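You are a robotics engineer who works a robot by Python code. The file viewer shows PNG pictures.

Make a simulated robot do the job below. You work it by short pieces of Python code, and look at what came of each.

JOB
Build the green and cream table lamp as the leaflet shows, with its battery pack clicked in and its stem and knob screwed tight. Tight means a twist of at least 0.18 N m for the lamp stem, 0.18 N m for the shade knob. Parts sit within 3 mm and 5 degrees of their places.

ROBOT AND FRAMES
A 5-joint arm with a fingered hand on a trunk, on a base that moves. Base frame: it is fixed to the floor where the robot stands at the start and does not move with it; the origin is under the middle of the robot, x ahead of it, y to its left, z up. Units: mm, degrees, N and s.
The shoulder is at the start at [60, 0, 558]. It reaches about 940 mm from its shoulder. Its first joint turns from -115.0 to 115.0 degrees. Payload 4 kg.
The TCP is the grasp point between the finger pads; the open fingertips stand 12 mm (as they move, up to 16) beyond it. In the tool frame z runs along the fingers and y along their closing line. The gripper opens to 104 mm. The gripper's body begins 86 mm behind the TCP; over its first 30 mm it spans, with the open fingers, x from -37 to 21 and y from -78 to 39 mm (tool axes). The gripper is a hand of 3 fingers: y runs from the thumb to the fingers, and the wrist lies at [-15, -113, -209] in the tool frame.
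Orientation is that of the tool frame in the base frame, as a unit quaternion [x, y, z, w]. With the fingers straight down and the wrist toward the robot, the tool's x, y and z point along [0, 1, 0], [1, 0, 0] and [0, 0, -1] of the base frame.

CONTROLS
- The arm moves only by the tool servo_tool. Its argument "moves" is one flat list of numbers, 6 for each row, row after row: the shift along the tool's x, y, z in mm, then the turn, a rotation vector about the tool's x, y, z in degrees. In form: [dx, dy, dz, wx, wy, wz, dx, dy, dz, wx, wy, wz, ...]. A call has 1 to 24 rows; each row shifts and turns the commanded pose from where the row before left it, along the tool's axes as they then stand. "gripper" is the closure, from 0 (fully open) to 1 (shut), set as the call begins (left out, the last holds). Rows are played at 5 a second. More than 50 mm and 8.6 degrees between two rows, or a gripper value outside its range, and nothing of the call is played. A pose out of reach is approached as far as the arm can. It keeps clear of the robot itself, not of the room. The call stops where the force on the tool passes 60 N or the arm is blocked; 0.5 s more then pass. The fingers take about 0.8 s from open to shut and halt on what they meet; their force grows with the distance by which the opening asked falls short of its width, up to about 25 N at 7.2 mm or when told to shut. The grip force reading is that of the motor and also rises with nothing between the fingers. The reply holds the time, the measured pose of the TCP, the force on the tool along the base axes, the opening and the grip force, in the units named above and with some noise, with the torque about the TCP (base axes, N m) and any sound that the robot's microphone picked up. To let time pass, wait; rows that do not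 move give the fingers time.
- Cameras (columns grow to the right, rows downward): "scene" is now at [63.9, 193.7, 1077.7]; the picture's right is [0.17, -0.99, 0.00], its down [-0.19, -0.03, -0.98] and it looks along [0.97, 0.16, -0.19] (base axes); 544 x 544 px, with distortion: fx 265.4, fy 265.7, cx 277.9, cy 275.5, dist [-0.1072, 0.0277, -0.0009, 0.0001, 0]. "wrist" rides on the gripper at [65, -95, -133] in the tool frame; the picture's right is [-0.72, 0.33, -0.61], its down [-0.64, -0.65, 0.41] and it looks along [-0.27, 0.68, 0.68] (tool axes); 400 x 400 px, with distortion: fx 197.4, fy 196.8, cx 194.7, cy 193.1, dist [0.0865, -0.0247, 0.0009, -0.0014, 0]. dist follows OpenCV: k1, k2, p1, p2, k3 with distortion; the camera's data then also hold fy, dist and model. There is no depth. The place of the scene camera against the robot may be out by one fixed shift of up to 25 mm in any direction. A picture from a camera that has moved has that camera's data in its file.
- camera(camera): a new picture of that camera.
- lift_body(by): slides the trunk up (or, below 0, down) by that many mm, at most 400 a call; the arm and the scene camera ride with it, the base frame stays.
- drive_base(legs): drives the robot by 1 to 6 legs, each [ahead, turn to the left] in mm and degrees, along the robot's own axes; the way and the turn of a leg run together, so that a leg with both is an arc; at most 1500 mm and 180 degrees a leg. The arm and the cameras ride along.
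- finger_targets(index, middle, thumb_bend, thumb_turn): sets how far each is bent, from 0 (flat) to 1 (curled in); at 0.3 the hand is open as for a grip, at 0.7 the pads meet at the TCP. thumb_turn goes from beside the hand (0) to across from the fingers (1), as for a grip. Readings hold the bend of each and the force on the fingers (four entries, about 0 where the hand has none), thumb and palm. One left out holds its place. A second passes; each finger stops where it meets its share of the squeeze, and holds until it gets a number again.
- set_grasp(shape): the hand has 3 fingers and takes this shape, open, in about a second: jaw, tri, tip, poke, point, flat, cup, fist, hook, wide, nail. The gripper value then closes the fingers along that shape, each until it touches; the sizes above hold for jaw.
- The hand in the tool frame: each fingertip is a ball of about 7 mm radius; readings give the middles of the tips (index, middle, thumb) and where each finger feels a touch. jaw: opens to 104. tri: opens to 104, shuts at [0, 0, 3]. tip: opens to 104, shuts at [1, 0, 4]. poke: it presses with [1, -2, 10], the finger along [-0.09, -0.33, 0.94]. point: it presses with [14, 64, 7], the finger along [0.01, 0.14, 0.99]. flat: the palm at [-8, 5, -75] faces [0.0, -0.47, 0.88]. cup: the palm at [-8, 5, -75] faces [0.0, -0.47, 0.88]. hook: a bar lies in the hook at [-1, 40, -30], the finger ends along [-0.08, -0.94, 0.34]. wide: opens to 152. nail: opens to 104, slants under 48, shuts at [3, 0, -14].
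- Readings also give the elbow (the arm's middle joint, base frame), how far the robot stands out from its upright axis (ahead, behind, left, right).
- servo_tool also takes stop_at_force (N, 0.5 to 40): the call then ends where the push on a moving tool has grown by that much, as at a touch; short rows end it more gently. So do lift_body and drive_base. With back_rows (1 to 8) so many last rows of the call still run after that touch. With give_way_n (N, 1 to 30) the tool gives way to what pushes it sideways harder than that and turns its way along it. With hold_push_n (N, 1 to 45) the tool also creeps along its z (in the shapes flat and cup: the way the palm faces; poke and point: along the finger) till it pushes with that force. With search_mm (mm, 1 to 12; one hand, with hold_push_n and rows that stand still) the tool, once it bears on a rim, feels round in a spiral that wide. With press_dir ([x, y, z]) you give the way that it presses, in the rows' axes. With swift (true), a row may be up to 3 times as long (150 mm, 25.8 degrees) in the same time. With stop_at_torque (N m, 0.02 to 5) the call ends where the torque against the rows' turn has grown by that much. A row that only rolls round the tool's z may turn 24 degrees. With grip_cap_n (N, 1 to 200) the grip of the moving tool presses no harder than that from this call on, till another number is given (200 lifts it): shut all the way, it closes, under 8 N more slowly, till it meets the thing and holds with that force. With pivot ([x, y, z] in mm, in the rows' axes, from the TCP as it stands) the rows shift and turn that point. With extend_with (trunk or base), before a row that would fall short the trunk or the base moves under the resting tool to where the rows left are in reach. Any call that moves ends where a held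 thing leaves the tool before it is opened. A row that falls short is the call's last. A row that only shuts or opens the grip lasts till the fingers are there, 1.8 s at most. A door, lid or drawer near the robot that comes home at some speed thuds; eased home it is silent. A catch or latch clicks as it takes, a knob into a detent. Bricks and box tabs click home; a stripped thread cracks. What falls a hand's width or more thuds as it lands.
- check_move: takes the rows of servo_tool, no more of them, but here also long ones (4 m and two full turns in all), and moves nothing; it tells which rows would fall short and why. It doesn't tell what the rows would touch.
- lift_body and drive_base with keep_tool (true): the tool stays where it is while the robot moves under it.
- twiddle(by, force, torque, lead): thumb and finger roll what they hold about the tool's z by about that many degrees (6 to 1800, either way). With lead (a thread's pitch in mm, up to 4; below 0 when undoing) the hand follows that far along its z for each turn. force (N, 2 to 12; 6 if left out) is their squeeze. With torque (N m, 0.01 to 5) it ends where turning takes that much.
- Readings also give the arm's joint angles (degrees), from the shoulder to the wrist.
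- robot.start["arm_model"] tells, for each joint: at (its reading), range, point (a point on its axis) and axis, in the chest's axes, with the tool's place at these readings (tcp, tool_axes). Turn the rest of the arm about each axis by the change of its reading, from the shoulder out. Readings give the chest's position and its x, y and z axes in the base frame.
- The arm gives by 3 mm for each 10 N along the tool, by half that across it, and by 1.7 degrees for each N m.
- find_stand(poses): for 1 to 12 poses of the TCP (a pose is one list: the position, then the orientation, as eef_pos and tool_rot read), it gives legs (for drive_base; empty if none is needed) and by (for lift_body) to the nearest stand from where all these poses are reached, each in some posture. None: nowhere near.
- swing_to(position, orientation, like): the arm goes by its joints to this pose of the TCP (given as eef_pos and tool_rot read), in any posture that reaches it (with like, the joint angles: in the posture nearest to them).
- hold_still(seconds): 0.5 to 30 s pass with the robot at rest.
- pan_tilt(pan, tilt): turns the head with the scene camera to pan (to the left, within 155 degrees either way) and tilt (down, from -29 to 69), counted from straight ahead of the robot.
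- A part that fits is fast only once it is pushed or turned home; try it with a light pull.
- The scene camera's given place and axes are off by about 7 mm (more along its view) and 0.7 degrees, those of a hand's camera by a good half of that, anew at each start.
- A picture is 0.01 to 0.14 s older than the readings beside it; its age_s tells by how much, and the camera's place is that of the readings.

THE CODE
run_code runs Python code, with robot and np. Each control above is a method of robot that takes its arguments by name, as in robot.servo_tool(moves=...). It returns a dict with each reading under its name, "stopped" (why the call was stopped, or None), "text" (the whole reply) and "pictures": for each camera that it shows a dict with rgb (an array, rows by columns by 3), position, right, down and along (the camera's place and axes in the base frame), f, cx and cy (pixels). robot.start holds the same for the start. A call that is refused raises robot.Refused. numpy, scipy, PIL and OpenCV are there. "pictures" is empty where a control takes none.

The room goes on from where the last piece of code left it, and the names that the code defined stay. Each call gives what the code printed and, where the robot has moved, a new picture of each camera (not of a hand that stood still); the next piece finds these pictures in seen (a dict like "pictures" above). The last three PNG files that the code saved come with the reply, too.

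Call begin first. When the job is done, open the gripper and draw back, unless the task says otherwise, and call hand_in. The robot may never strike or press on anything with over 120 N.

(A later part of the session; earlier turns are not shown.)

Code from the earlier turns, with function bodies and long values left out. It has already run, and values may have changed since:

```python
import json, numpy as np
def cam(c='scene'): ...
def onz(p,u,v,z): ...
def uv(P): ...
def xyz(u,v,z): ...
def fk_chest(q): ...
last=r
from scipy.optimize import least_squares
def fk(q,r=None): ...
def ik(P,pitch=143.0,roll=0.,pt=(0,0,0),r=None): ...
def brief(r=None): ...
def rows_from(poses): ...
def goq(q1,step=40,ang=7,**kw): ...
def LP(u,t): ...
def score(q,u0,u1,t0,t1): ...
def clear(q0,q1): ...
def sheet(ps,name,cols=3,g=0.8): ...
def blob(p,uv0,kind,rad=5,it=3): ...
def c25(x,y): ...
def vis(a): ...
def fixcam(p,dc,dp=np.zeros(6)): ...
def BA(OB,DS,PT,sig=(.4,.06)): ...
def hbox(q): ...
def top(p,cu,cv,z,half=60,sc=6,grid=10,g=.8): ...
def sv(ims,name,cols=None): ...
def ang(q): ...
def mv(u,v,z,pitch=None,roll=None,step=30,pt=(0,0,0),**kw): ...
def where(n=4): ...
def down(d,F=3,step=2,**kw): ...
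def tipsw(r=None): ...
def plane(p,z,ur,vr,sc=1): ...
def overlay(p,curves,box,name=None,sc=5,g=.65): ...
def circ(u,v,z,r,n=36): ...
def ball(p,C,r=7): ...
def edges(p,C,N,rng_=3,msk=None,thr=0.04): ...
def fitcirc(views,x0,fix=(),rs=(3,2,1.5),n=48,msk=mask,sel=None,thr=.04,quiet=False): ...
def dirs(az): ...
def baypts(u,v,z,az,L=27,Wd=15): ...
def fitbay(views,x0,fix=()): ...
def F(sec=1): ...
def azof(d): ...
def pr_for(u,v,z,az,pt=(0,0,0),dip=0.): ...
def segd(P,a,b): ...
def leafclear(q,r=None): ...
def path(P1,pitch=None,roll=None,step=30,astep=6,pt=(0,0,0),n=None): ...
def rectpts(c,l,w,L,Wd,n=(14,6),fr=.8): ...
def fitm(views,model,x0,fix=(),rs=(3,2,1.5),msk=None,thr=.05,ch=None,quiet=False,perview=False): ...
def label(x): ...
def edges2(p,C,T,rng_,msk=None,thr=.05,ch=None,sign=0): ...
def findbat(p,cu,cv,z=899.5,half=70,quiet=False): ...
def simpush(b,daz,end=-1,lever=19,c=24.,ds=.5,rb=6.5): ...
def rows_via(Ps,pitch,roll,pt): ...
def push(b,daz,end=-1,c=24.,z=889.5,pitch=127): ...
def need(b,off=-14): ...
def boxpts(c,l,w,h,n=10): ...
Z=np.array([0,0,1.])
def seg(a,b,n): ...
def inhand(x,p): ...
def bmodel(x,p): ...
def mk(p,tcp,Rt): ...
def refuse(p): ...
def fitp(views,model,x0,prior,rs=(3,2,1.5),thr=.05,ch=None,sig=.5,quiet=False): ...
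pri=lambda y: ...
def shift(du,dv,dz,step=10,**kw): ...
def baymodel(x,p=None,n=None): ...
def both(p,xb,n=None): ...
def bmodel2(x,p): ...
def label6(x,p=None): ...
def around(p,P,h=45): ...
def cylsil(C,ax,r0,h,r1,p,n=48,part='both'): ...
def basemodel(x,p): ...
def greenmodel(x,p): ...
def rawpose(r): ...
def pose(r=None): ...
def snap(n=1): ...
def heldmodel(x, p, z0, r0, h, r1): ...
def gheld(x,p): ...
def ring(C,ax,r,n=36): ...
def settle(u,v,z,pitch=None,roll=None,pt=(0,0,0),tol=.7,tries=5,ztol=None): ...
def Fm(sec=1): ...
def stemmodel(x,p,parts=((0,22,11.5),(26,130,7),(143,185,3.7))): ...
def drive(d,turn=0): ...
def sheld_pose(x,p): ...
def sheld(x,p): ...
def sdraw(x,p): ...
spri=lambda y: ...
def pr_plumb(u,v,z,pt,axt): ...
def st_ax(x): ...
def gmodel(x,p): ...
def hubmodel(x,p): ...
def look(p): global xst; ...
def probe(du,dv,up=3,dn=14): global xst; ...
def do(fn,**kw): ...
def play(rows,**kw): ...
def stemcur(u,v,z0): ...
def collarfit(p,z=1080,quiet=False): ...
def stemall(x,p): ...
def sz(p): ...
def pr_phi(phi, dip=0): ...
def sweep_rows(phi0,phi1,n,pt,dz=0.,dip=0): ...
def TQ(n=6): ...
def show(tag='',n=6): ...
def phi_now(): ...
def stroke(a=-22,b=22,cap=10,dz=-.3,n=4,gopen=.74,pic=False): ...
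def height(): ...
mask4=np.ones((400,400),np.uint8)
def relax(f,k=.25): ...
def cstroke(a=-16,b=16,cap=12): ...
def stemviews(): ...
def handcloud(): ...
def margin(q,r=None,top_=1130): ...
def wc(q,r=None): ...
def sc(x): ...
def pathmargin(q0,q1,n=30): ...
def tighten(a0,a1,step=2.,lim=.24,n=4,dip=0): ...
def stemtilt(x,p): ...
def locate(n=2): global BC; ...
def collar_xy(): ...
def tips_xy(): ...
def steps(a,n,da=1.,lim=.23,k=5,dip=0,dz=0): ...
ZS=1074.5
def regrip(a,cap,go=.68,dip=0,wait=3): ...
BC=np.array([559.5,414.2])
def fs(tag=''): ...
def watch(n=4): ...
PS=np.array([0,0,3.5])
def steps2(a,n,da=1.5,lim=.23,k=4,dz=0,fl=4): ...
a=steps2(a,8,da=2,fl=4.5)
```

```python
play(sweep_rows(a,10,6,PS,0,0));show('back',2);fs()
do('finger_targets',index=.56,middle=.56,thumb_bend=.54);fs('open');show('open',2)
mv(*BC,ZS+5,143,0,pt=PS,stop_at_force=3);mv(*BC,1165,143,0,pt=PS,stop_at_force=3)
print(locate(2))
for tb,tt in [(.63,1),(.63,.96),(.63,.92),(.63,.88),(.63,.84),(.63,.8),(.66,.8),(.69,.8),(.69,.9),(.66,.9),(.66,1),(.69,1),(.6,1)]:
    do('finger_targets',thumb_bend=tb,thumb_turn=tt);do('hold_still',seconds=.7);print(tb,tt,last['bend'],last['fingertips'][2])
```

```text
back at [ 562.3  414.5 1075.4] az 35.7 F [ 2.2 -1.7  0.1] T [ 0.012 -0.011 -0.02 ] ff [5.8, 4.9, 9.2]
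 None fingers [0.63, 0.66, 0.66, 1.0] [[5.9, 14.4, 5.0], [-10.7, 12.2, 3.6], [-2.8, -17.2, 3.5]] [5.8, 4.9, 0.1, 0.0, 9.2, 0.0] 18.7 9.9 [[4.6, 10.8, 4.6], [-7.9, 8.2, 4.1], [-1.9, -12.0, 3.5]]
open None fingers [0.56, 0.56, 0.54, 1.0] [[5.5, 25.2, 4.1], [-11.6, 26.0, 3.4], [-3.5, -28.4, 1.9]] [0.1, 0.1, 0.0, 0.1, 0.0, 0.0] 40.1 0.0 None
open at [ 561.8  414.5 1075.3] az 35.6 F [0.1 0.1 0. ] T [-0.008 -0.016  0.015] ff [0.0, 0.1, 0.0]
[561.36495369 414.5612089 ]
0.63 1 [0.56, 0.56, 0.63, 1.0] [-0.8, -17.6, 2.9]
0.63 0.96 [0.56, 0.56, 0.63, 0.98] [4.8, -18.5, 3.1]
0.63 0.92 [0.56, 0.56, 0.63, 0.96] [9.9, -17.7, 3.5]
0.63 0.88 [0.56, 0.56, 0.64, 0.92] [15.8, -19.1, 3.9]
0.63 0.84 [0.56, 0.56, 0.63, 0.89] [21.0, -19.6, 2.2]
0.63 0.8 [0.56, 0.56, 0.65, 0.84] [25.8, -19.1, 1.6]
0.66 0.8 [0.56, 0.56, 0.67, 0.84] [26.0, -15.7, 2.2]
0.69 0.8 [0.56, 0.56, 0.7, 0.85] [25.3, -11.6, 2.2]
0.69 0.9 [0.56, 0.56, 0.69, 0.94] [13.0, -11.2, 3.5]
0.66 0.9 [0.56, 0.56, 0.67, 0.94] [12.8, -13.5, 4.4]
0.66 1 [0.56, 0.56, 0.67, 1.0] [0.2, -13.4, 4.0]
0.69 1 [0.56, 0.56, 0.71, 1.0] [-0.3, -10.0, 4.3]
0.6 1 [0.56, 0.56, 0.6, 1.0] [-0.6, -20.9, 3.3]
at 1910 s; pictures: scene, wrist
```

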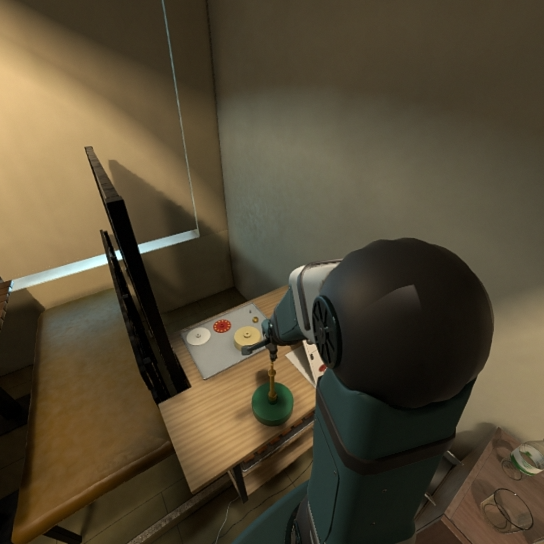

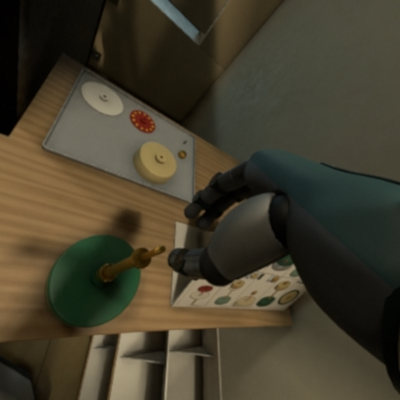

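```python
FT=dict(index=.57,middle=.58,thumb_bend=.56,thumb_turn=1.)
def ft(n=2,tag='',**kw):
    FT.update(kw);do('finger_targets',**{k:float(v) for k,v in FT.items()})
    return rd(n,tag or str([round(v,3) for v in FT.values()]))
def rd(n=2,tag=''):
    f,t=TQ(n);p,Rm=pose();ftool=Rm.T@xyz(*f);ff=[last['finger forces'][i] for i in(0,1,4)]
    print(tag,'Tz',round(t[2],3),'Ftool',np.round(ftool,1),'ff',ff,'tips',last['fingertips'])
    return t[2],ftool,ff
ft()
mv(*BC,1140,143,0,pt=PS);settle(*BC,1140,143,0,pt=PS);mv(*BC,1090,143,0,pt=PS,step=15,stop_at_force=3);print(locate(2))
a=-8;PS=np.array([-.5,0,3.7])
mv(*BC,ZS,*pr_phi(a),pt=PS,stop_at_force=3);print(settle(*BC,ZS,*pr_phi(a),pt=PS,tol=.5,ztol=.6))
play([0]*6,grip_cap_n=12)
ft(index=.63,middle=.645,thumb_bend=.63)
ft(3,index=.648,middle=.662,thumb_bend=.66)
rd(3)
```

```text
[0.57, 0.58, 0.56, 1.0] Tz 0.005 Ftool [ 0.   0.1 -0.3] ff [0.0, 0.1, 0.0] tips [[5.5, 25.2, 4.1], [-11.0, 24.5, 3.8], [0.4, -25.8, 3.0]]
[560.89782636 414.15508832]
[ 561.4  414.4 1074.5]
[0.63, 0.645, 0.63, 1.0] Tz -0.005 Ftool [-0.2 -0.3 -0.1] ff [1.9, 1.6, 3.2] tips [[6.1, 15.8, 4.1], [-10.9, 14.3, 3.6], [0.0, -18.3, 2.9]]
[0.648, 0.662, 0.66, 1.0] Tz 0.017 Ftool [-0.3 -1.9 -2.8] ff [3.2, 5.0, 9.3] tips [[6.2, 16.2, 4.9], [-11.4, 13.2, 4.3], [-1.4, -17.4, 3.8]]
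 Tz -0.007 Ftool [-0.8 -2.  -2.8] ff [3.2, 4.8, 9.3] tips [[6.2, 16.2, 4.9], [-11.4, 13.2, 4.3], [-1.4, -17.4, 3.8]]
at 1926 s; pictures: scene, wrist
```

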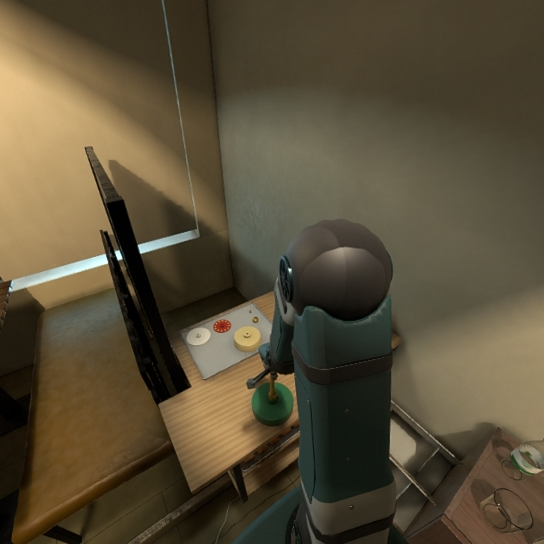

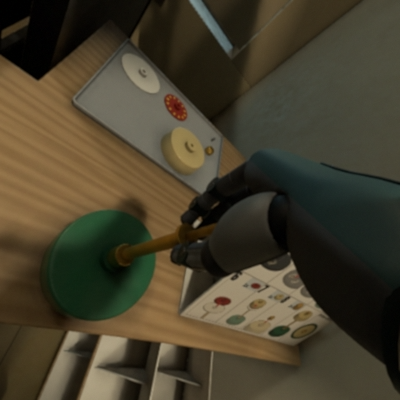

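```python
play([0]*6,grip_cap_n=19);rd(2,'cap')
ft(3,index=.662,middle=.672,thumb_bend=.665,thumb_turn=.985)
rd(2)
ft(3,thumb_turn=.97)
rd(2);fs()
```

```text
cap Tz 0.0 Ftool [-0.9 -1.8 -1.2] ff [4.8, 5.7, 12.5] tips [[5.3, 17.0, 4.6], [-12.3, 12.3, 3.3], [-1.0, -16.0, 4.0]]
[0.662, 0.672, 0.665, 0.985] Tz 0.013 Ftool [-0.2  1.8 -0.9] ff [1.3, 0.7, 0.0] tips [[6.5, 13.5, 3.9], [-11.7, 12.5, 2.5], [-5.0, -25.7, 5.9]]
 Tz 0.025 Ftool [ 1.   0.  -0.1] ff [7.1, 1.2, 13.0] tips [[8.2, 14.1, 4.7], [-14.2, 13.2, 2.2], [0.8, -15.7, 4.0]]
[0.662, 0.672, 0.665, 0.97] Tz 0.017 Ftool [-1.1  1.9  0. ] ff [1.2, 5.4, 2.0] tips [[7.2, 12.2, 3.3], [-11.3, 10.0, 4.1], [16.8, -2.3, -0.4]]
 Tz 0.02 Ftool [-0.9  4.9  0.2] ff [1.3, 5.3, 2.2] tips [[7.2, 12.2, 3.3], [-11.3, 10.0, 4.1], [16.8, -2.3, -0.4]]
 None fingers [0.67, 0.67, 0.76, 0.93] [[7.2, 12.2, 3.3], [-11.3, 10.0, 4.1], [16.8, -2.3, -0.4]] [1.3, 5.3, 0.0, 0.0, 2.2, 0.1] 3.5 4.5 [[5.4, 7.2, 4.5], [-8.1, 6.5, 4.1], [10.9, -2.7, 0.1]]
at 1935 s; pictures: scene, wrist
```

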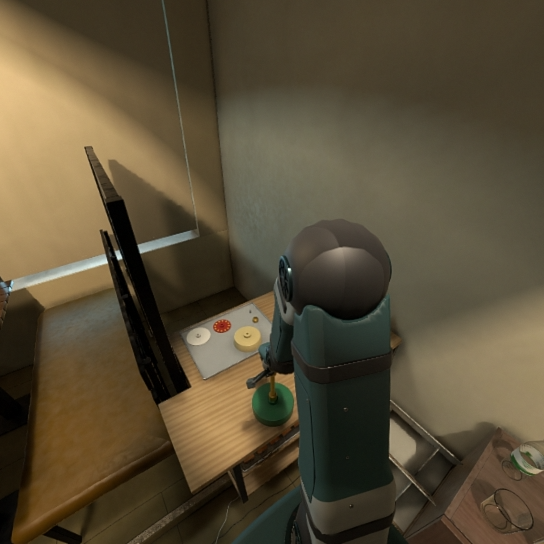

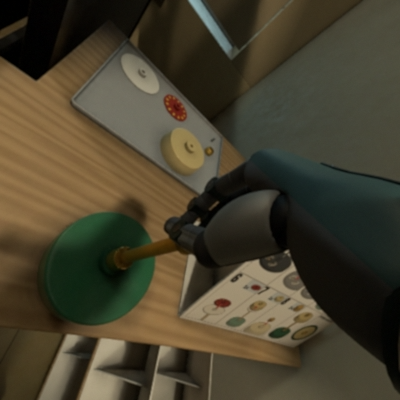

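```python
do('finger_targets',index=.63,middle=.64,thumb_bend=.6,thumb_turn=.88);rd(2)
do('finger_targets',index=.57,middle=.58,thumb_bend=.52,thumb_turn=.9);rd(2)
FT.update(index=.57,middle=.58,thumb_bend=.54,thumb_turn=1.);ft(3)
print(locate(2))
```

```text
Tz 0.0 Ftool [0.3 0.3 0.2] ff [0.1, 0.0, 0.1] tips [[5.7, 17.3, 4.4], [-9.9, 15.1, 4.0], [15.2, -22.5, 3.5]]
 Tz 0.0 Ftool [ 0.1  0.3 -0.2] ff [0.1, 0.0, 0.0] tips [[6.2, 24.6, 4.3], [-10.6, 23.9, 4.0], [14.6, -33.9, 2.7]]
[0.57, 0.58, 0.54, 1.0] Tz 0.007 Ftool [-0. -0.  0.] ff [0.0, 0.0, 0.0] tips [[6.2, 24.6, 4.3], [-10.6, 23.9, 4.0], [0.2, -27.9, 2.9]]
[561.17477518 413.25228824]
at 1943 s; pictures: scene, wrist
```

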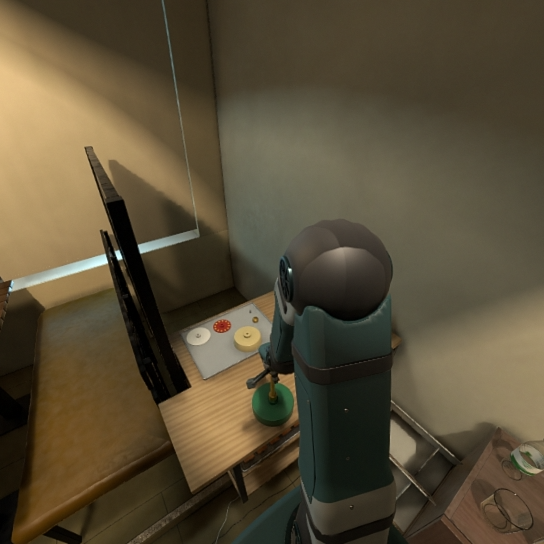

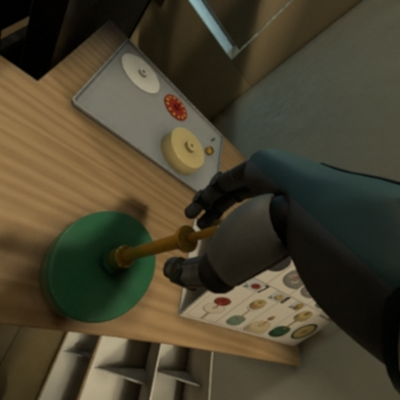

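```python
mv(*BC,ZS+5,143,0,pt=PS,stop_at_force=3);mv(*BC,1190,143,0,pt=PS,stop_at_force=3)
do('set_grasp',shape='tip');do('hold_still',seconds=1.5);fs('tip')
for g in (.5,.65,.76):
    play([0]*30,gripper=g);fs(str(g))
play([0]*30,gripper=.5)
def th2phi(th): return np.degrees(np.arctan(1.3264*np.sin(np.radians(th))))
def pr_th(th):
    t=np.radians(th);e=np.degrees(np.arcsin(.7985*np.cos(t)))
    f=lambda x:(lambda M:[np.degrees(np.arcsin(M[2,1])),np.degrees(np.arctan2(M[2,0],-M[2,2]))-th])(fk_chest([0,0,0,0,0,x[0],x[1]])[1])
    return least_squares(f,[90+e,th]).x
PT=np.array([0,0,3.5])
for th in (28,40,55,70,80):
    pr=pr_th(th);q,e=ik(xyz(*BC,950),*pr,PT);M=fk(q)[1]
    print(th,round(th2phi(th),1),np.round(pr,1),np.round(q,1),round(e,2),'az',round(azof(M[:,1]),1),'leaf',leafclear(q),hbox(q),[np.round(uv(x)) for x in fk(q)[2][3:6:2]])
```

```text
tip None tip [0.3, 0.93, 0.3, 0.97] [[0.1, 59.1, 1.8], [-8.6, -4.7, -46.7], [0.1, -58.9, 1.7]] [0.0, 0.0, 0.0, 0.0, 0.0, 0.0] 103.9 0.0 None
0.5 None tip [0.5, 0.93, 0.51, 1.0] [[0.8, 32.2, 4.0], [-8.6, -4.7, -46.7], [0.1, -33.8, 2.9]] [0.0, 0.0, 0.1, 0.1, 0.0, 0.0] 50.4 0.1 None
0.65 None tip [0.55, 0.93, 0.56, 1.0] [[0.5, 26.1, 4.2], [-8.6, -4.7, -46.7], [0.2, -26.1, 2.9]] [0.0, 0.0, 0.1, 0.1, 0.0, 0.0] 36.8 0.0 None
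0.76 None tip [0.6, 0.93, 0.61, 1.0] [[-0.2, 18.6, 3.9], [-8.6, -4.7, -46.7], [-0.2, -20.3, 2.1]] [0.1, 0.0, 0.1, 0.0, 0.0, 0.0] 24.9 0.0 None
28 31.9 [134.8  41.5] [ 27.1  49.3   0.  141.5   0.  -56.   41.5] 0.0 az 59.6 leaf [453, 297, 200] (array([456., 259., 925.]), array([ 673.,  472., 1131.])) [array([ 535.,  285., 1486.]), array([ 521.,  258., 1131.])]
40 40.5 [127.7  54.3] [ 27.5  56.2   0.  142.4   0.  -70.9  54.3] 0.0 az 68.6 leaf [413, 310, 208] (array([458., 234., 920.]), array([ 672.,  463., 1116.])) [array([ 546.,  302., 1451.]), array([ 510.,  234., 1103.])]
55 47.4 [117.3  67.1] [ 27.7  67.    0.  140.5   0.  -90.3  67.1] 0.0 az 75.6 leaf [353, 320, 214] (array([459., 208., 915.]), array([ 665.,  452., 1106.])) [array([ 559.,  323., 1391.]), array([ 497.,  208., 1060.])]
70 51.3 [105.9  77.6] [  27.6   78.3    0.   135.     0.  -107.4   77.6] 0.0 az 79.4 leaf [301, 296, 216] (array([459., 191., 912.]), array([ 659.,  443., 1086.])) [array([ 564.,  335., 1325.]), array([ 487.,  191., 1009.])]
80 52.6 [98.  83.9] [  27.5   85.1    0.   129.6    0.  -116.7   83.9] 0.0 az 80.6 leaf [278, 277, 213] (array([459., 186., 912.]), array([ 657.,  438., 1067.])) [array([ 564.,  336., 1285.]), array([484., 185., 972.])]
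at 1959 s; pictures: scene, wrist
```

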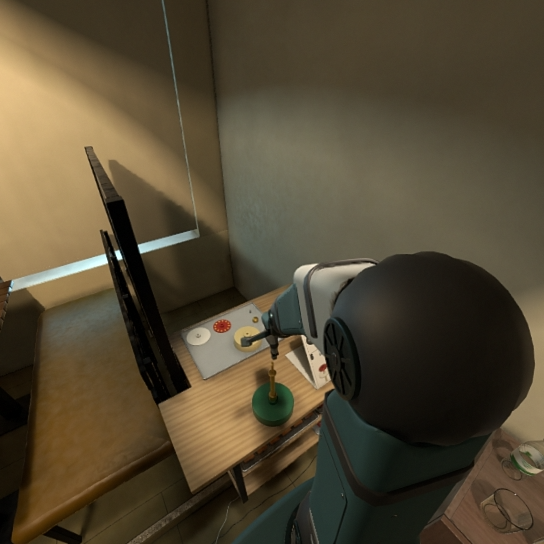

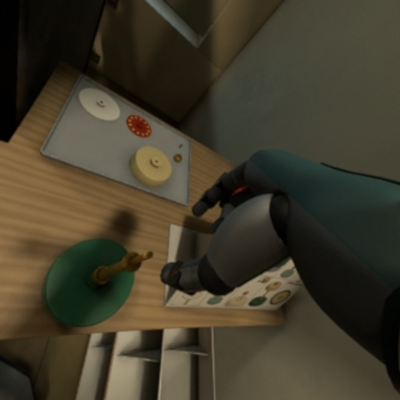

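```python
ims=[]
for pan in (150,-150):
    do('pan_tilt',pan=pan,tilt=60);p=cam('scene')
    x,y,h=last['robot x, y, heading'];hd=np.array([np.cos(np.radians(h)),np.sin(np.radians(h)),0]);c=np.array([x,y,0])-180*hd
    cu=uv(c);ims.append(overlay(p,[circ(cu[0],cu[1],0,330,60)],(0,0,544,544),sc=1.3))
sv(ims,'a.png');do('pan_tilt',pan=-35,tilt=35)
```

```text
at 1969 s; pictures: scene, wrist, a.png
```

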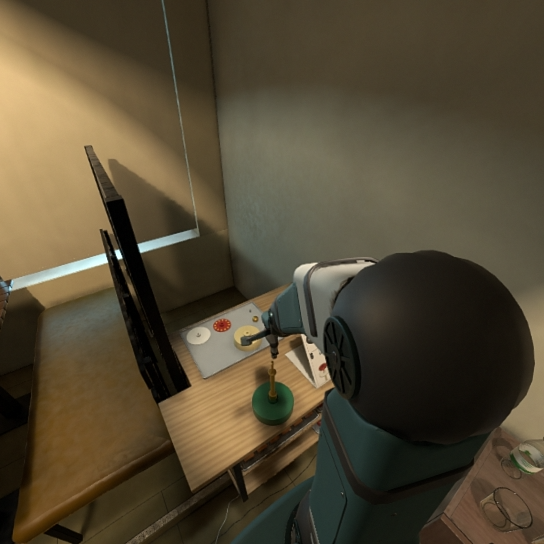

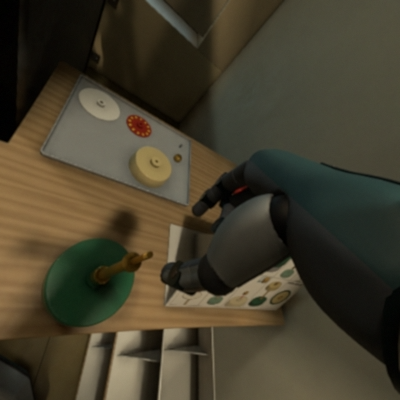

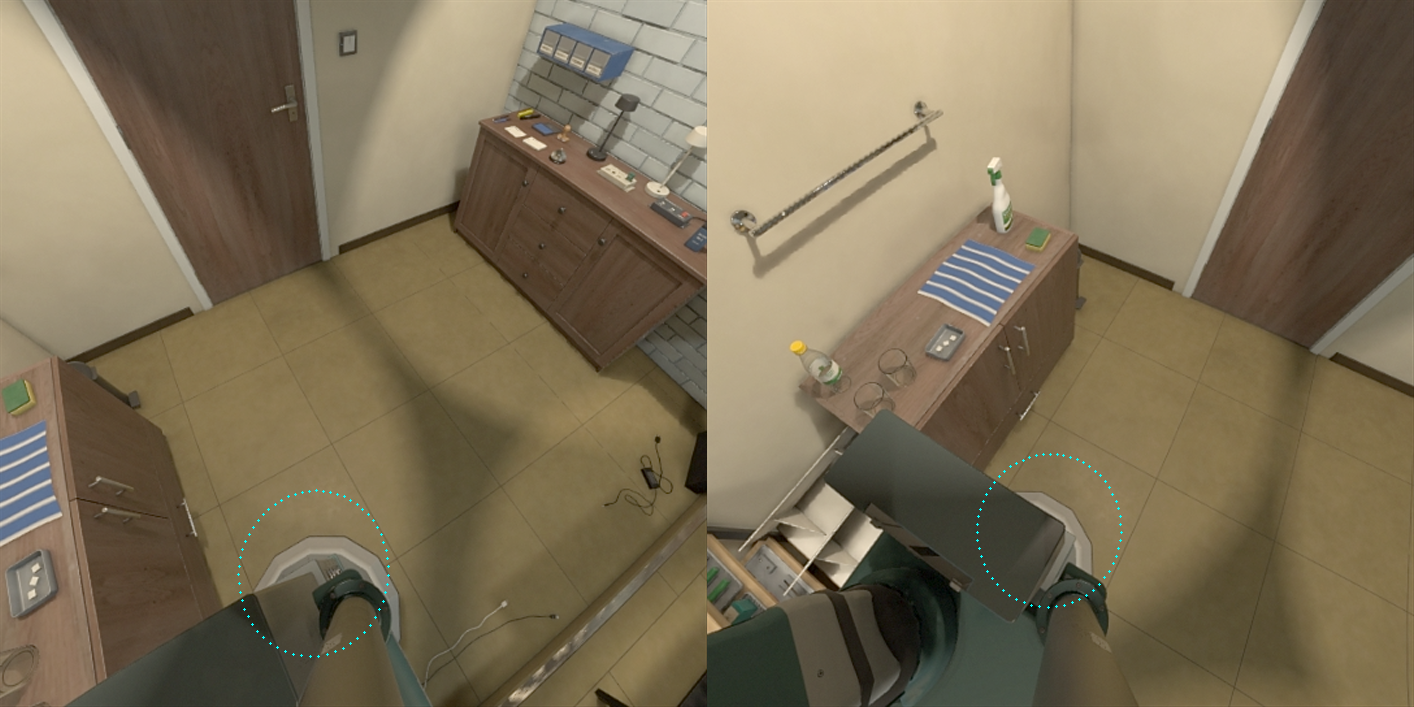

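```python
e=[uv(onz(p,a,b,0)) for a,b in((282,259),(214,363))];print(np.round(e))
if min(x[0] for x in e)>405+326+70:
    drive(-180)
    for th in (28,40,55,70,80):
        pr=pr_th(th);q,e=ik(xyz(*BC,950),*pr,PT);M=fk(q)[1]
        print(th,np.round(q,1),round(e,2),'az',round(azof(M[:,1]),1),'leaf',leafclear(q))
```

```text
[[  804. -1162.     0.]
 [  796.  -257.    -0.]]
at 1969 s; pictures: none, as the robot has not moved
```

```python
drive(-170)
for th in (28,40,55,70,80):
    pr=pr_th(th);q,e=ik(xyz(*BC,950),*pr,PT);M=fk(q)[1]
    print(th,np.round(q,1),round(e,2),'az',round(azof(M[:,1]),1),'leaf',leafclear(q))
mv(*BC,1190,143,0);mv(*BC,1190,*pr_th(35));brief()
print(locate(2))
p=snap(2);overlay(p,stemcur(*BC,937),(0,0,400,400),'a.png',sc=2)
```

```text
drive None [ 396.9 -190.7    0. ] 59.9 [ 401.3 -192.5 1293.4]
28 [ 19.3  53.2   0.  113.7   0.  -32.   41.5] 0.0 az 51.8 leaf [539, 286, 190]
40 [ 19.6  56.4   0.  116.5   0.  -45.2  54.3] 0.0 az 60.7 leaf [522, 297, 197]
55 [ 19.8  63.1   0.  117.2   0.  -63.   67.1] 0.0 az 67.7 leaf [488, 305, 202]
70 [ 19.7  71.7   0.  114.    0.  -79.9  77.6] 0.0 az 71.6 leaf [450, 303, 202]
80 [ 19.6  77.9   0.  109.7   0.  -89.7  83.9] 0.0 az 72.8 leaf [429, 295, 199]
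t 1975.6 stop None uvz [ 560.   414.4 1188.5] q [19.4, 18.4, 0.0, 122.2, 0.0, -9.7, 49.6] F [-0.8, -0.1, 0.1] T [0.01, 0.0, 0.0] w 49.4 g 0.0 chestz 1292.7 {}
[561.54491413 413.57870758]
at 1978 s; pictures: scene, wrist, a.png
```

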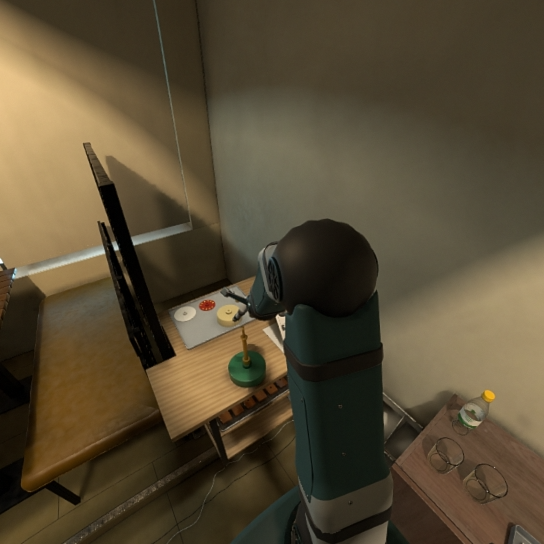

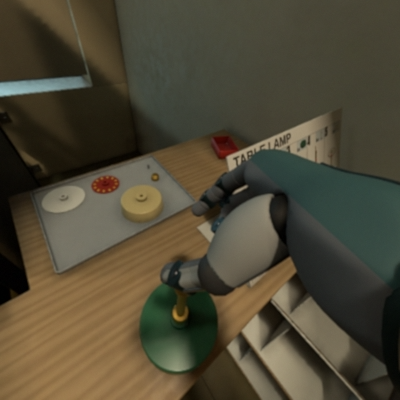

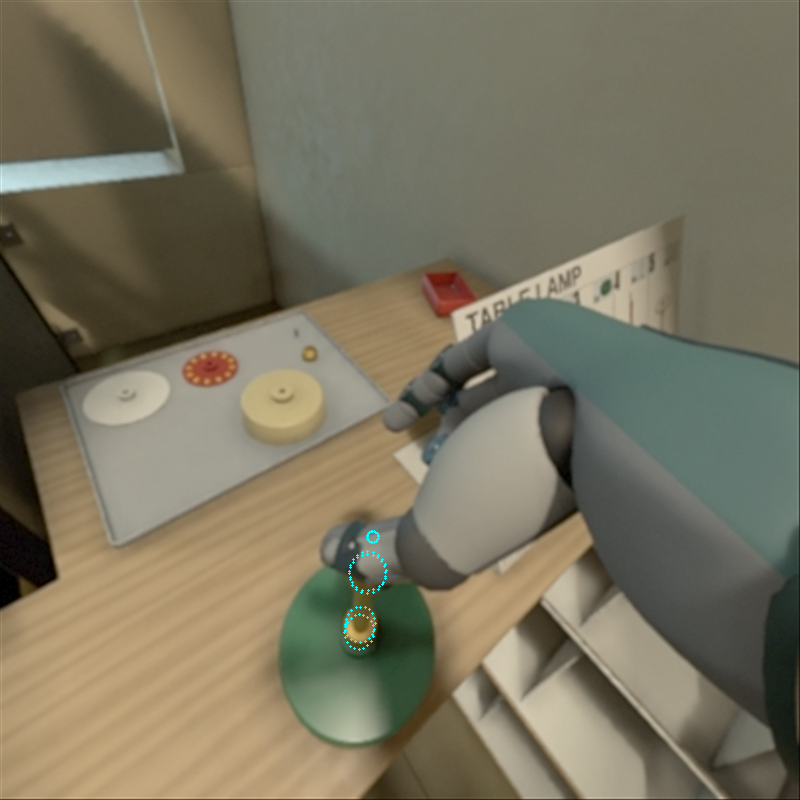

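```python
pr=pr_th(35)
print(settle(*BC,1150,*pr,pt=PT))
r=mv(*BC,1060,*pr,pt=PT,step=15,stop_at_force=2.5);print(r['stopped']);print(locate(2))
if not r['stopped']:
    r=mv(*BC,975,*pr,pt=PT,step=15,stop_at_force=2.5);print(r['stopped']);print(locate(2))
p=snap(3);fs()
im1=overlay(p,[],(100,130,300,330),sc=4)
im2=overlay(p,stemcur(*BC,937)+[ball(p,p['tcp']+p['Rt']@np.array(t)) for t in p['tips']]+[circ(*BC,937,16.7)],(100,130,300,330),sc=4)
sv([im1,im2],'a.png')
```

```text
[ 561.3  413.6 1149.7]
None
[561.00952814 412.96514305]
None
[560.79981471 412.89516474]
 None tip [0.49, 0.93, 0.51, 1.0] [[0.1, 33.1, 4.3], [-8.6, -4.7, -46.7], [0.9, -34.2, 3.0]] [0.0, 0.1, 0.0, 0.0, 0.0, 0.1] 49.4 0.1 None
at 1993 s; pictures: scene, wrist, a.png
```

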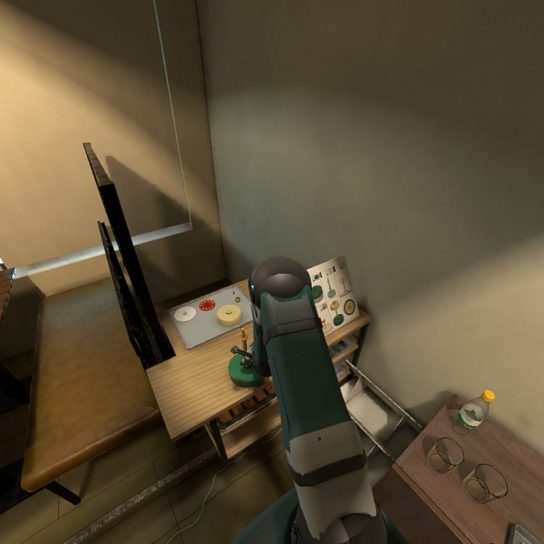

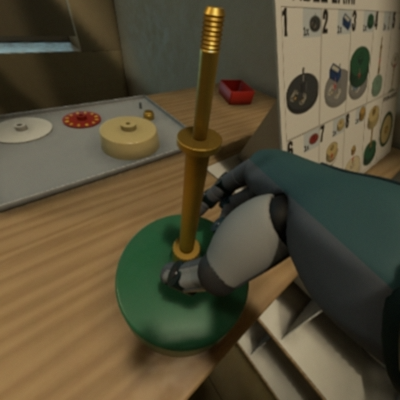

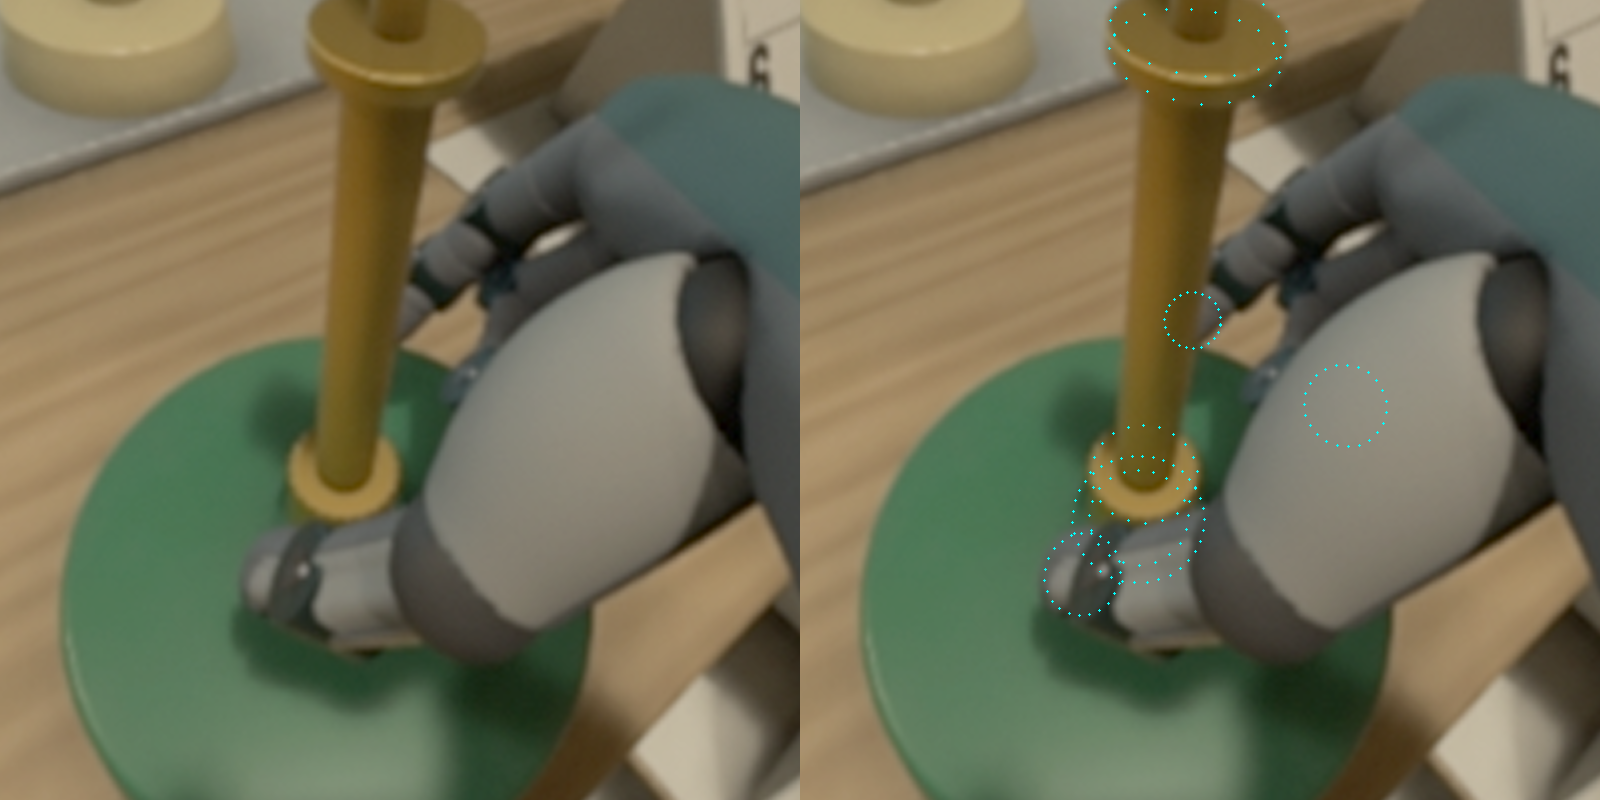

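```python
ZK=950.5;PT=np.array([.2,0,3.3]);th=32;pr=pr_th(th)
r=mv(*BC,ZK,*pr,pt=PT,step=8,stop_at_force=2.5);print(r['stopped']);print(settle(*BC,ZK,*pr,pt=PT,tol=.5))
play([0]*18,gripper=.68);fs('near')
def rd2(n=2,tag=''):
    f,t=TQ(n);p,Rm=pose();ftool=Rm.T@xyz(*f);ff=[last['finger forces'][i] for i in(0,4)]
    tz=t[2]+np.cross(-(Rm@PT)/1000,xyz(*f))[2]
    tw=tipsw()[[0,2]];mid=tw.mean(0);d=tw[0]-tw[1]
    print(tag,'Tz',round(tz,3),'Fuv',np.round(f,1),'ff',ff,'tips',last['fingertips'][0],last['fingertips'][2],'mid',np.round(mid,1),'az',round(np.degrees(np.arctan2(d[0],d[1])),1))
    return tz,f,ff
rd2(3,'free')
play([0]*42,gripper=1,grip_cap_n=12);rd2(3,'shut');rd2(3);print(last.get('touch'))
watch(4)
```

```text
None
[560.6 413.1 951.1]
near None tip [0.57, 0.93, 0.57, 1.0] [[0.7, 22.7, 3.4], [-8.6, -4.7, -46.7], [-0.2, -24.8, 2.9]] [0.0, 0.0, 0.0, 0.1, 0.0, 0.0] 33.7 0.2 None
free Tz -0.003 Fuv [ 0.1  0.1 -0. ] ff [0.0, 0.0] tips [0.7, 22.7, 3.4] [-0.2, -24.8, 2.9] mid [559.8 412.4 951.2] az 53.8
shut Tz -0.04 Fuv [ 0.1 -0.2 -0. ] ff [9.5, 9.5] tips [1.1, 16.9, 3.9] [1.4, -18.4, 3.1] mid [559.5 413.1 950.7] az 54.8
 Tz -0.02 Fuv [ 0.3 -0.5  0. ] ff [9.6, 9.4] tips [1.1, 16.9, 3.9] [1.4, -18.4, 3.1] mid [559.5 413.1 950.7] az 54.8
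[[0.9, 12.2, 4.0], None, [0.9, -12.7, 2.0]]
    [9.5, 0.0, 9.4] 12.2 22.9 [0.62, 1.0, 0.61, 1.0] [ 0.7 -0.3 -0.2] -0.01
    [9.5, 0.0, 9.4] 12.0 22.9 [0.62, 1.0, 0.61, 1.0] [ 0.2 -0.7 -0. ] -0.02
    [9.6, 0.0, 9.2] 11.4 22.9 [0.62, 1.0, 0.61, 1.0] [ 1.4 -0.6 -0.3] 0.01
    [9.6, 0.1, 9.3] 11.6 22.9 [0.62, 1.0, 0.61, 1.0] [ 1.  -1.1 -0.1] 0.03
at 2005 s; pictures: scene, wrist
```

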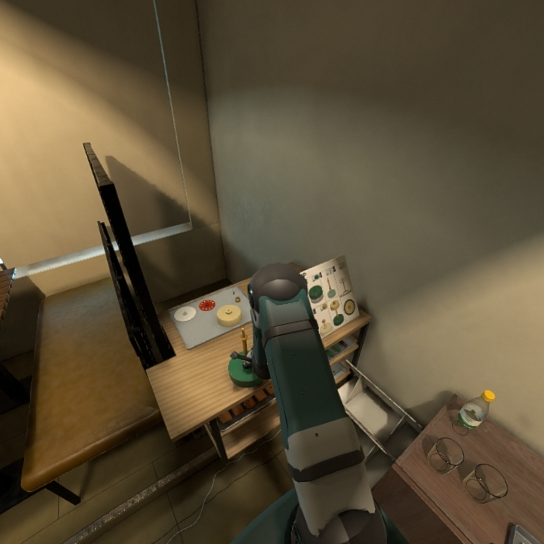

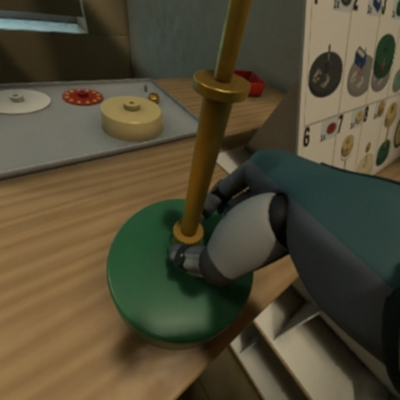

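```python
PT=np.array([.8,-.5,3.4])
def sweep_th(t0,t1,n,pt,dz=0.):
    q0=np.array(last['joint angles']);p0,R0,_=fk(q0);C=p0+R0@pt;ps=[]
    for i in range(n+1):
        t=i/n;q,e=ik(C+Z*dz*t,*pr_th(t0+(t1-t0)*t),pt);assert e<.3,(q,e);ps.append(fk(q)[:2])
    return rows_from(ps)
def stepth(th,n,dt=4,lim=.23,fl=5,k=3):
    for i in range(n):
        play(sweep_th(th,th+dt,2,PT));th+=dt
        tz,f,ff=rd2(k,f'{th} {th2phi(th):.1f}')
        if tz>lim or np.hypot(*f[:2])>fl or min(ff)<3: break
    return th
play([0]*18,gripper=1,grip_cap_n=20);rd2(3,'20');rd2(2)
th=stepth(th,6);print(last.get('touch'))
```

```text
20 Tz 0.048 Fuv [ 1.  -0.4  0. ] ff [19.4, 18.5] tips [0.3, 16.1, 3.2] [1.1, -16.2, 2.3] mid [560.6 413.  951.2] az 55.3
 Tz 0.01 Fuv [ 0.5 -0.4 -0.1] ff [17.8, 18.2] tips [0.0, 17.2, 4.0] [-0.2, -16.9, 2.6] mid [560.7 412.8 950.4] az 53.5
36 37.9 Tz 0.08 Fuv [-1.3  1.3  0.2] ff [18.1, 18.3] tips [0.0, 17.2, 4.0] [-0.2, -16.9, 2.6] mid [560.4 412.3 950.2] az 56.3
40 40.5 Tz 0.104 Fuv [1.8 2.2 0.1] ff [19.6, 17.0] tips [0.0, 17.2, 4.0] [-0.7, -16.7, 2.2] mid [560.6 412.3 951.2] az 57.7
44 42.7 Tz 0.131 Fuv [2.6 0.7 0.5] ff [19.8, 17.3] tips [0.0, 17.2, 4.0] [-1.0, -16.3, 2.3] mid [560.5 412.6 951.3] az 59.5
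48 44.6 Tz 0.138 Fuv [2.5 0.6 0.1] ff [20.0, 17.6] tips [0.6, 17.8, 3.9] [-0.3, -15.7, 2.4] mid [559.9 413.2 951.2] az 61.8
52 46.3 Tz 0.148 Fuv [ 3.4 -0.7 -0.1] ff [20.0, 17.3] tips [0.6, 17.8, 3.9] [0.9, -15.4, 3.6] mid [560.8 413.5 951.3] az 66.4
56 47.7 Tz 0.163 Fuv [ 3.5 -0.3 -0.1] ff [20.0, 17.3] tips [0.6, 17.8, 3.9] [0.9, -15.4, 3.6] mid [560.7 413.3 951. ] az 67.7
[[-0.4, 13.8, 4.0], None, [1.0, -10.7, 2.5]]
at 2023 s; pictures: scene, wrist
```

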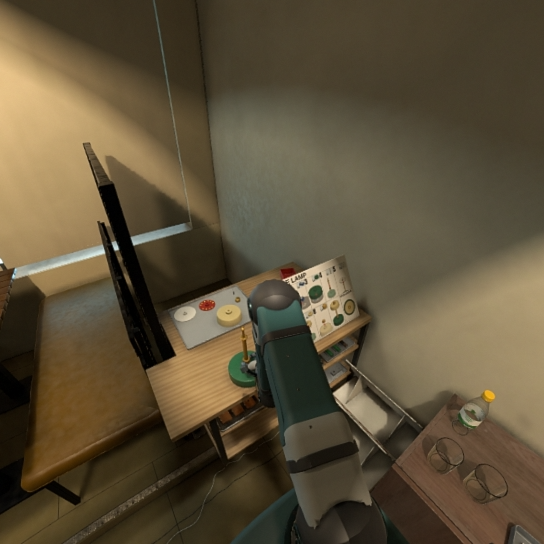

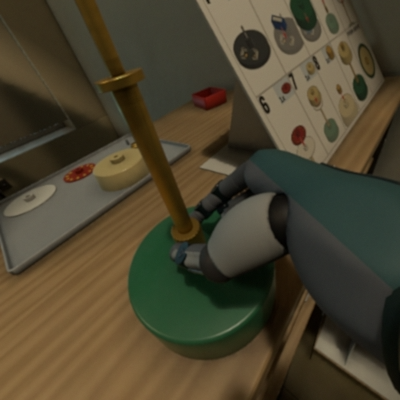

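```python
th=stepth(th,5,k=4);print(last.get('touch'));rd2(6,'hold');print(locate(1))
```

```text
60 49.0 Tz 0.173 Fuv [ 3.1 -0.5 -0. ] ff [19.8, 17.5] tips [0.6, 17.8, 3.9] [0.9, -15.4, 3.6] mid [560.2 413.6 951.4] az 68.9
64 50.0 Tz 0.166 Fuv [ 3.9 -0.8  0.1] ff [20.5, 17.4] tips [0.6, 17.8, 3.9] [0.9, -15.4, 3.6] mid [560.1 413.2 951.1] az 69.9
68 50.9 Tz 0.125 Fuv [ 3.8  2.  -0. ] ff [20.7, 16.8] tips [0.6, 17.8, 3.9] [1.0, -15.8, 1.4] mid [560.4 412.5 951.6] az 67.3
72 51.6 Tz 0.141 Fuv [ 2.8 -0.   0.1] ff [20.0, 17.7] tips [0.1, 17.8, 3.6] [1.0, -16.9, 2.4] mid [560.4 412.9 950.8] az 70.3
76 52.2 Tz 0.08 Fuv [1.8 2.6 0.2] ff [19.5, 16.5] tips [0.6, 17.5, 3.3] [1.6, -16.8, 3.2] mid [560.4 414.  952. ] az 72.6
[[1.0, 13.3, 2.4], None, [1.7, -13.3, 1.3]]
hold Tz 0.078 Fuv [ 1.3  2.6 -0.2] ff [19.5, 16.7] tips [0.6, 17.5, 3.3] [1.6, -16.8, 3.2] mid [560.1 413.6 951.8] az 72.5
[560.65107605 413.7101949 ]
at 2040 s; pictures: scene, wrist
```

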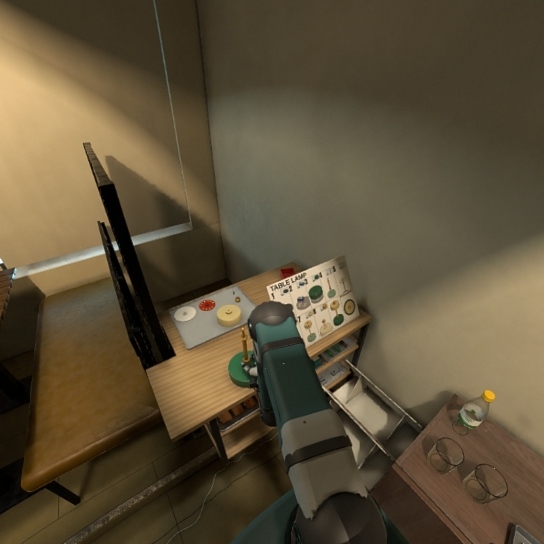

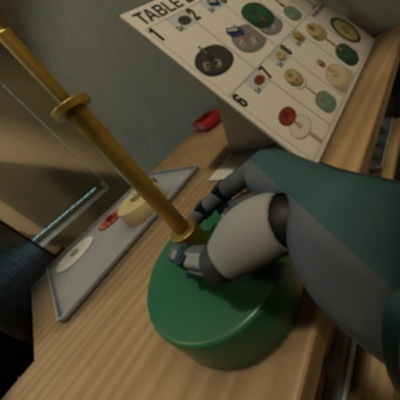

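```python
def reopen(th0,th1,z,go=.64):
    play([0]*18,gripper=go)
    play(sweep_th(th0,th1,max(2,int(abs(th1-th0)/4)),PT),stop_at_force=3)
    print(locate(2));print(settle(*BC,z,*pr_th(th1),pt=PT,tol=.5))
def shutk(cap=200):
    play([0]*42,gripper=1,grip_cap_n=12);rd2(2,'12');print('   ',last.get('touch'))
    play([0]*18,gripper=1,grip_cap_n=cap);do('hold_still',seconds=1.5);r=rd2(3,str(cap));print('   ',last.get('touch'));return r
PT=np.array([.5,-.3,3.3])
reopen(th,29,ZK);th=29
tz,f,ff=shutk(200)
if min(ff)>12 and np.hypot(*f[:2])<5: th=stepth(th,7,dt=4,k=3,lim=.235,fl=6)
```

```text
[560.61744147 412.77611406]
[560.2 412.7 950.6]
12 Tz -0.055 Fuv [0.2 0.1 0.1] ff [10.8, 10.6] tips [1.2, 16.8, 4.2] [0.0, -17.4, 2.9] mid [560.4 412.7 949.7] az 50.0
    [[1.8, 12.0, 3.4], None, [0.7, -13.0, 2.4]]
200 Tz -0.035 Fuv [-1.2  0.3 -0.1] ff [23.1, 23.9] tips [0.2, 15.6, 4.5] [0.3, -17.7, 3.4] mid [560.5 412.2 949.4] az 52.1
    [[1.0, 11.5, 4.0], None, [-0.1, -12.3, 2.4]]
33 35.8 Tz -0.024 Fuv [ 0.6  1.1 -0.1] ff [24.5, 23.1] tips [0.2, 15.6, 4.5] [1.0, -16.6, 2.1] mid [560.1 412.8 950.1] az 54.9
37 38.6 Tz 0.023 Fuv [ 0.6 -0.7  0. ] ff [24.5, 24.5] tips [0.2, 15.6, 4.5] [-1.1, -16.9, 1.8] mid [560.4 412.2 950.4] az 54.1
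41 41.0 Tz 0.074 Fuv [ 1.1 -1.1  0.1] ff [24.7, 23.6] tips [0.0, 17.7, 3.9] [-1.1, -16.9, 1.8] mid [560.9 412.1 950. ] az 57.6
45 43.2 Tz 0.156 Fuv [ 1.7 -0.6  0. ] ff [23.6, 22.9] tips [0.0, 17.7, 3.9] [0.4, -16.8, 2.3] mid [560.3 413.3 950.9] az 62.0
49 45.0 Tz 0.158 Fuv [ 1.1 -0.6 -0. ] ff [23.9, 22.9] tips [0.0, 17.7, 3.9] [0.4, -16.8, 2.3] mid [560.8 412.6 950.3] az 63.7
53 46.6 Tz 0.147 Fuv [ 1.8 -0.7  0.1] ff [24.9, 23.7] tips [1.7, 17.0, 3.7] [0.4, -16.8, 2.3] mid [560.4 413.3 951.2] az 63.7
57 48.0 Tz 0.165 Fuv [-0.  -1.4 -0.1] ff [24.4, 25.1] tips [0.9, 16.3, 4.0] [0.4, -16.8, 2.3] mid [560.  412.9 950.7] az 65.4
at 2071 s; pictures: scene, wrist
```

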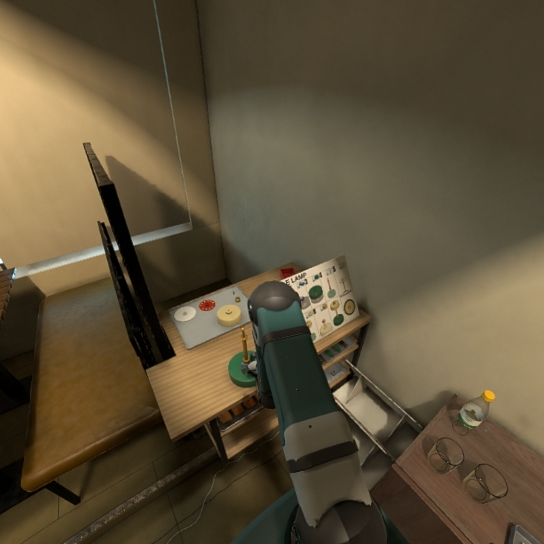

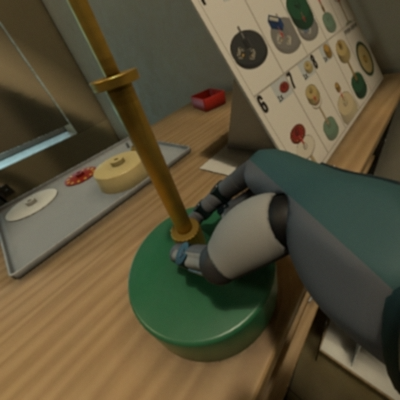

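```python
rd2(5,'hold')
for i in range(6):
    shift(0,1.5,0);tz,f,ff=rd2(3,str(i))
    p=snap(1);print('     lamp',np.round(fitm([p],gmodel,BC+.6,msk=mask4,perview=True,rs=(6,3,2,1.5),quiet=True)-[.7,.4],1))
    if np.hypot(*f[:2])>12 or min(ff)<8: break
```

```text
hold Tz 0.17 Fuv [ 0.2 -1.6 -0.1] ff [24.5, 25.0] tips [0.9, 16.3, 4.0] [0.7, -16.8, 2.3] mid [560.  412.9 950.8] az 65.7
0 Tz 0.151 Fuv [ 0.6 -2.9 -0. ] ff [24.6, 25.1] tips [0.9, 16.3, 4.0] [0.7, -16.8, 2.3] mid [560.  412.8 950.6] az 65.7
     lamp [561.2 412.8]
1 Tz 0.15 Fuv [ 1.7 -5.4  0.1] ff [24.6, 25.6] tips [0.9, 16.3, 4.0] [0.7, -16.8, 2.3] mid [559.9 413.4 950.4] az 65.7
     lamp [561.  412.9]
2 Tz 0.152 Fuv [ 2.  -7.3  0.1] ff [24.1, 26.1] tips [0.9, 16.3, 4.0] [0.7, -16.8, 2.3] mid [559.2 415.4 951.2] az 65.6
     lamp [560.3 415. ]
3 Tz 0.121 Fuv [ 0.4 -7.4 -0.2] ff [23.3, 26.4] tips [0.9, 16.3, 4.0] [1.0, -17.8, 2.4] mid [558.4 416.4 950.4] az 66.0
     lamp [559.8 415.4]
4 Tz 0.154 Fuv [-0.3 -8.7  0.1] ff [22.7, 26.9] tips [0.7, 14.7, 3.6] [1.0, -17.8, 2.4] mid [558.5 416.2 950.5] az 66.8
     lamp [560.3 415.2]
5 Tz 0.094 Fuv [ -0.3 -11.   -0.1] ff [21.2, 25.6] tips [-0.7, 15.0, 3.8] [0.7, -19.3, 3.2] mid [557.5 417.2 949.4] az 68.5
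     lamp [559.1 415.4]
at 2089 s; pictures: scene, wrist
```

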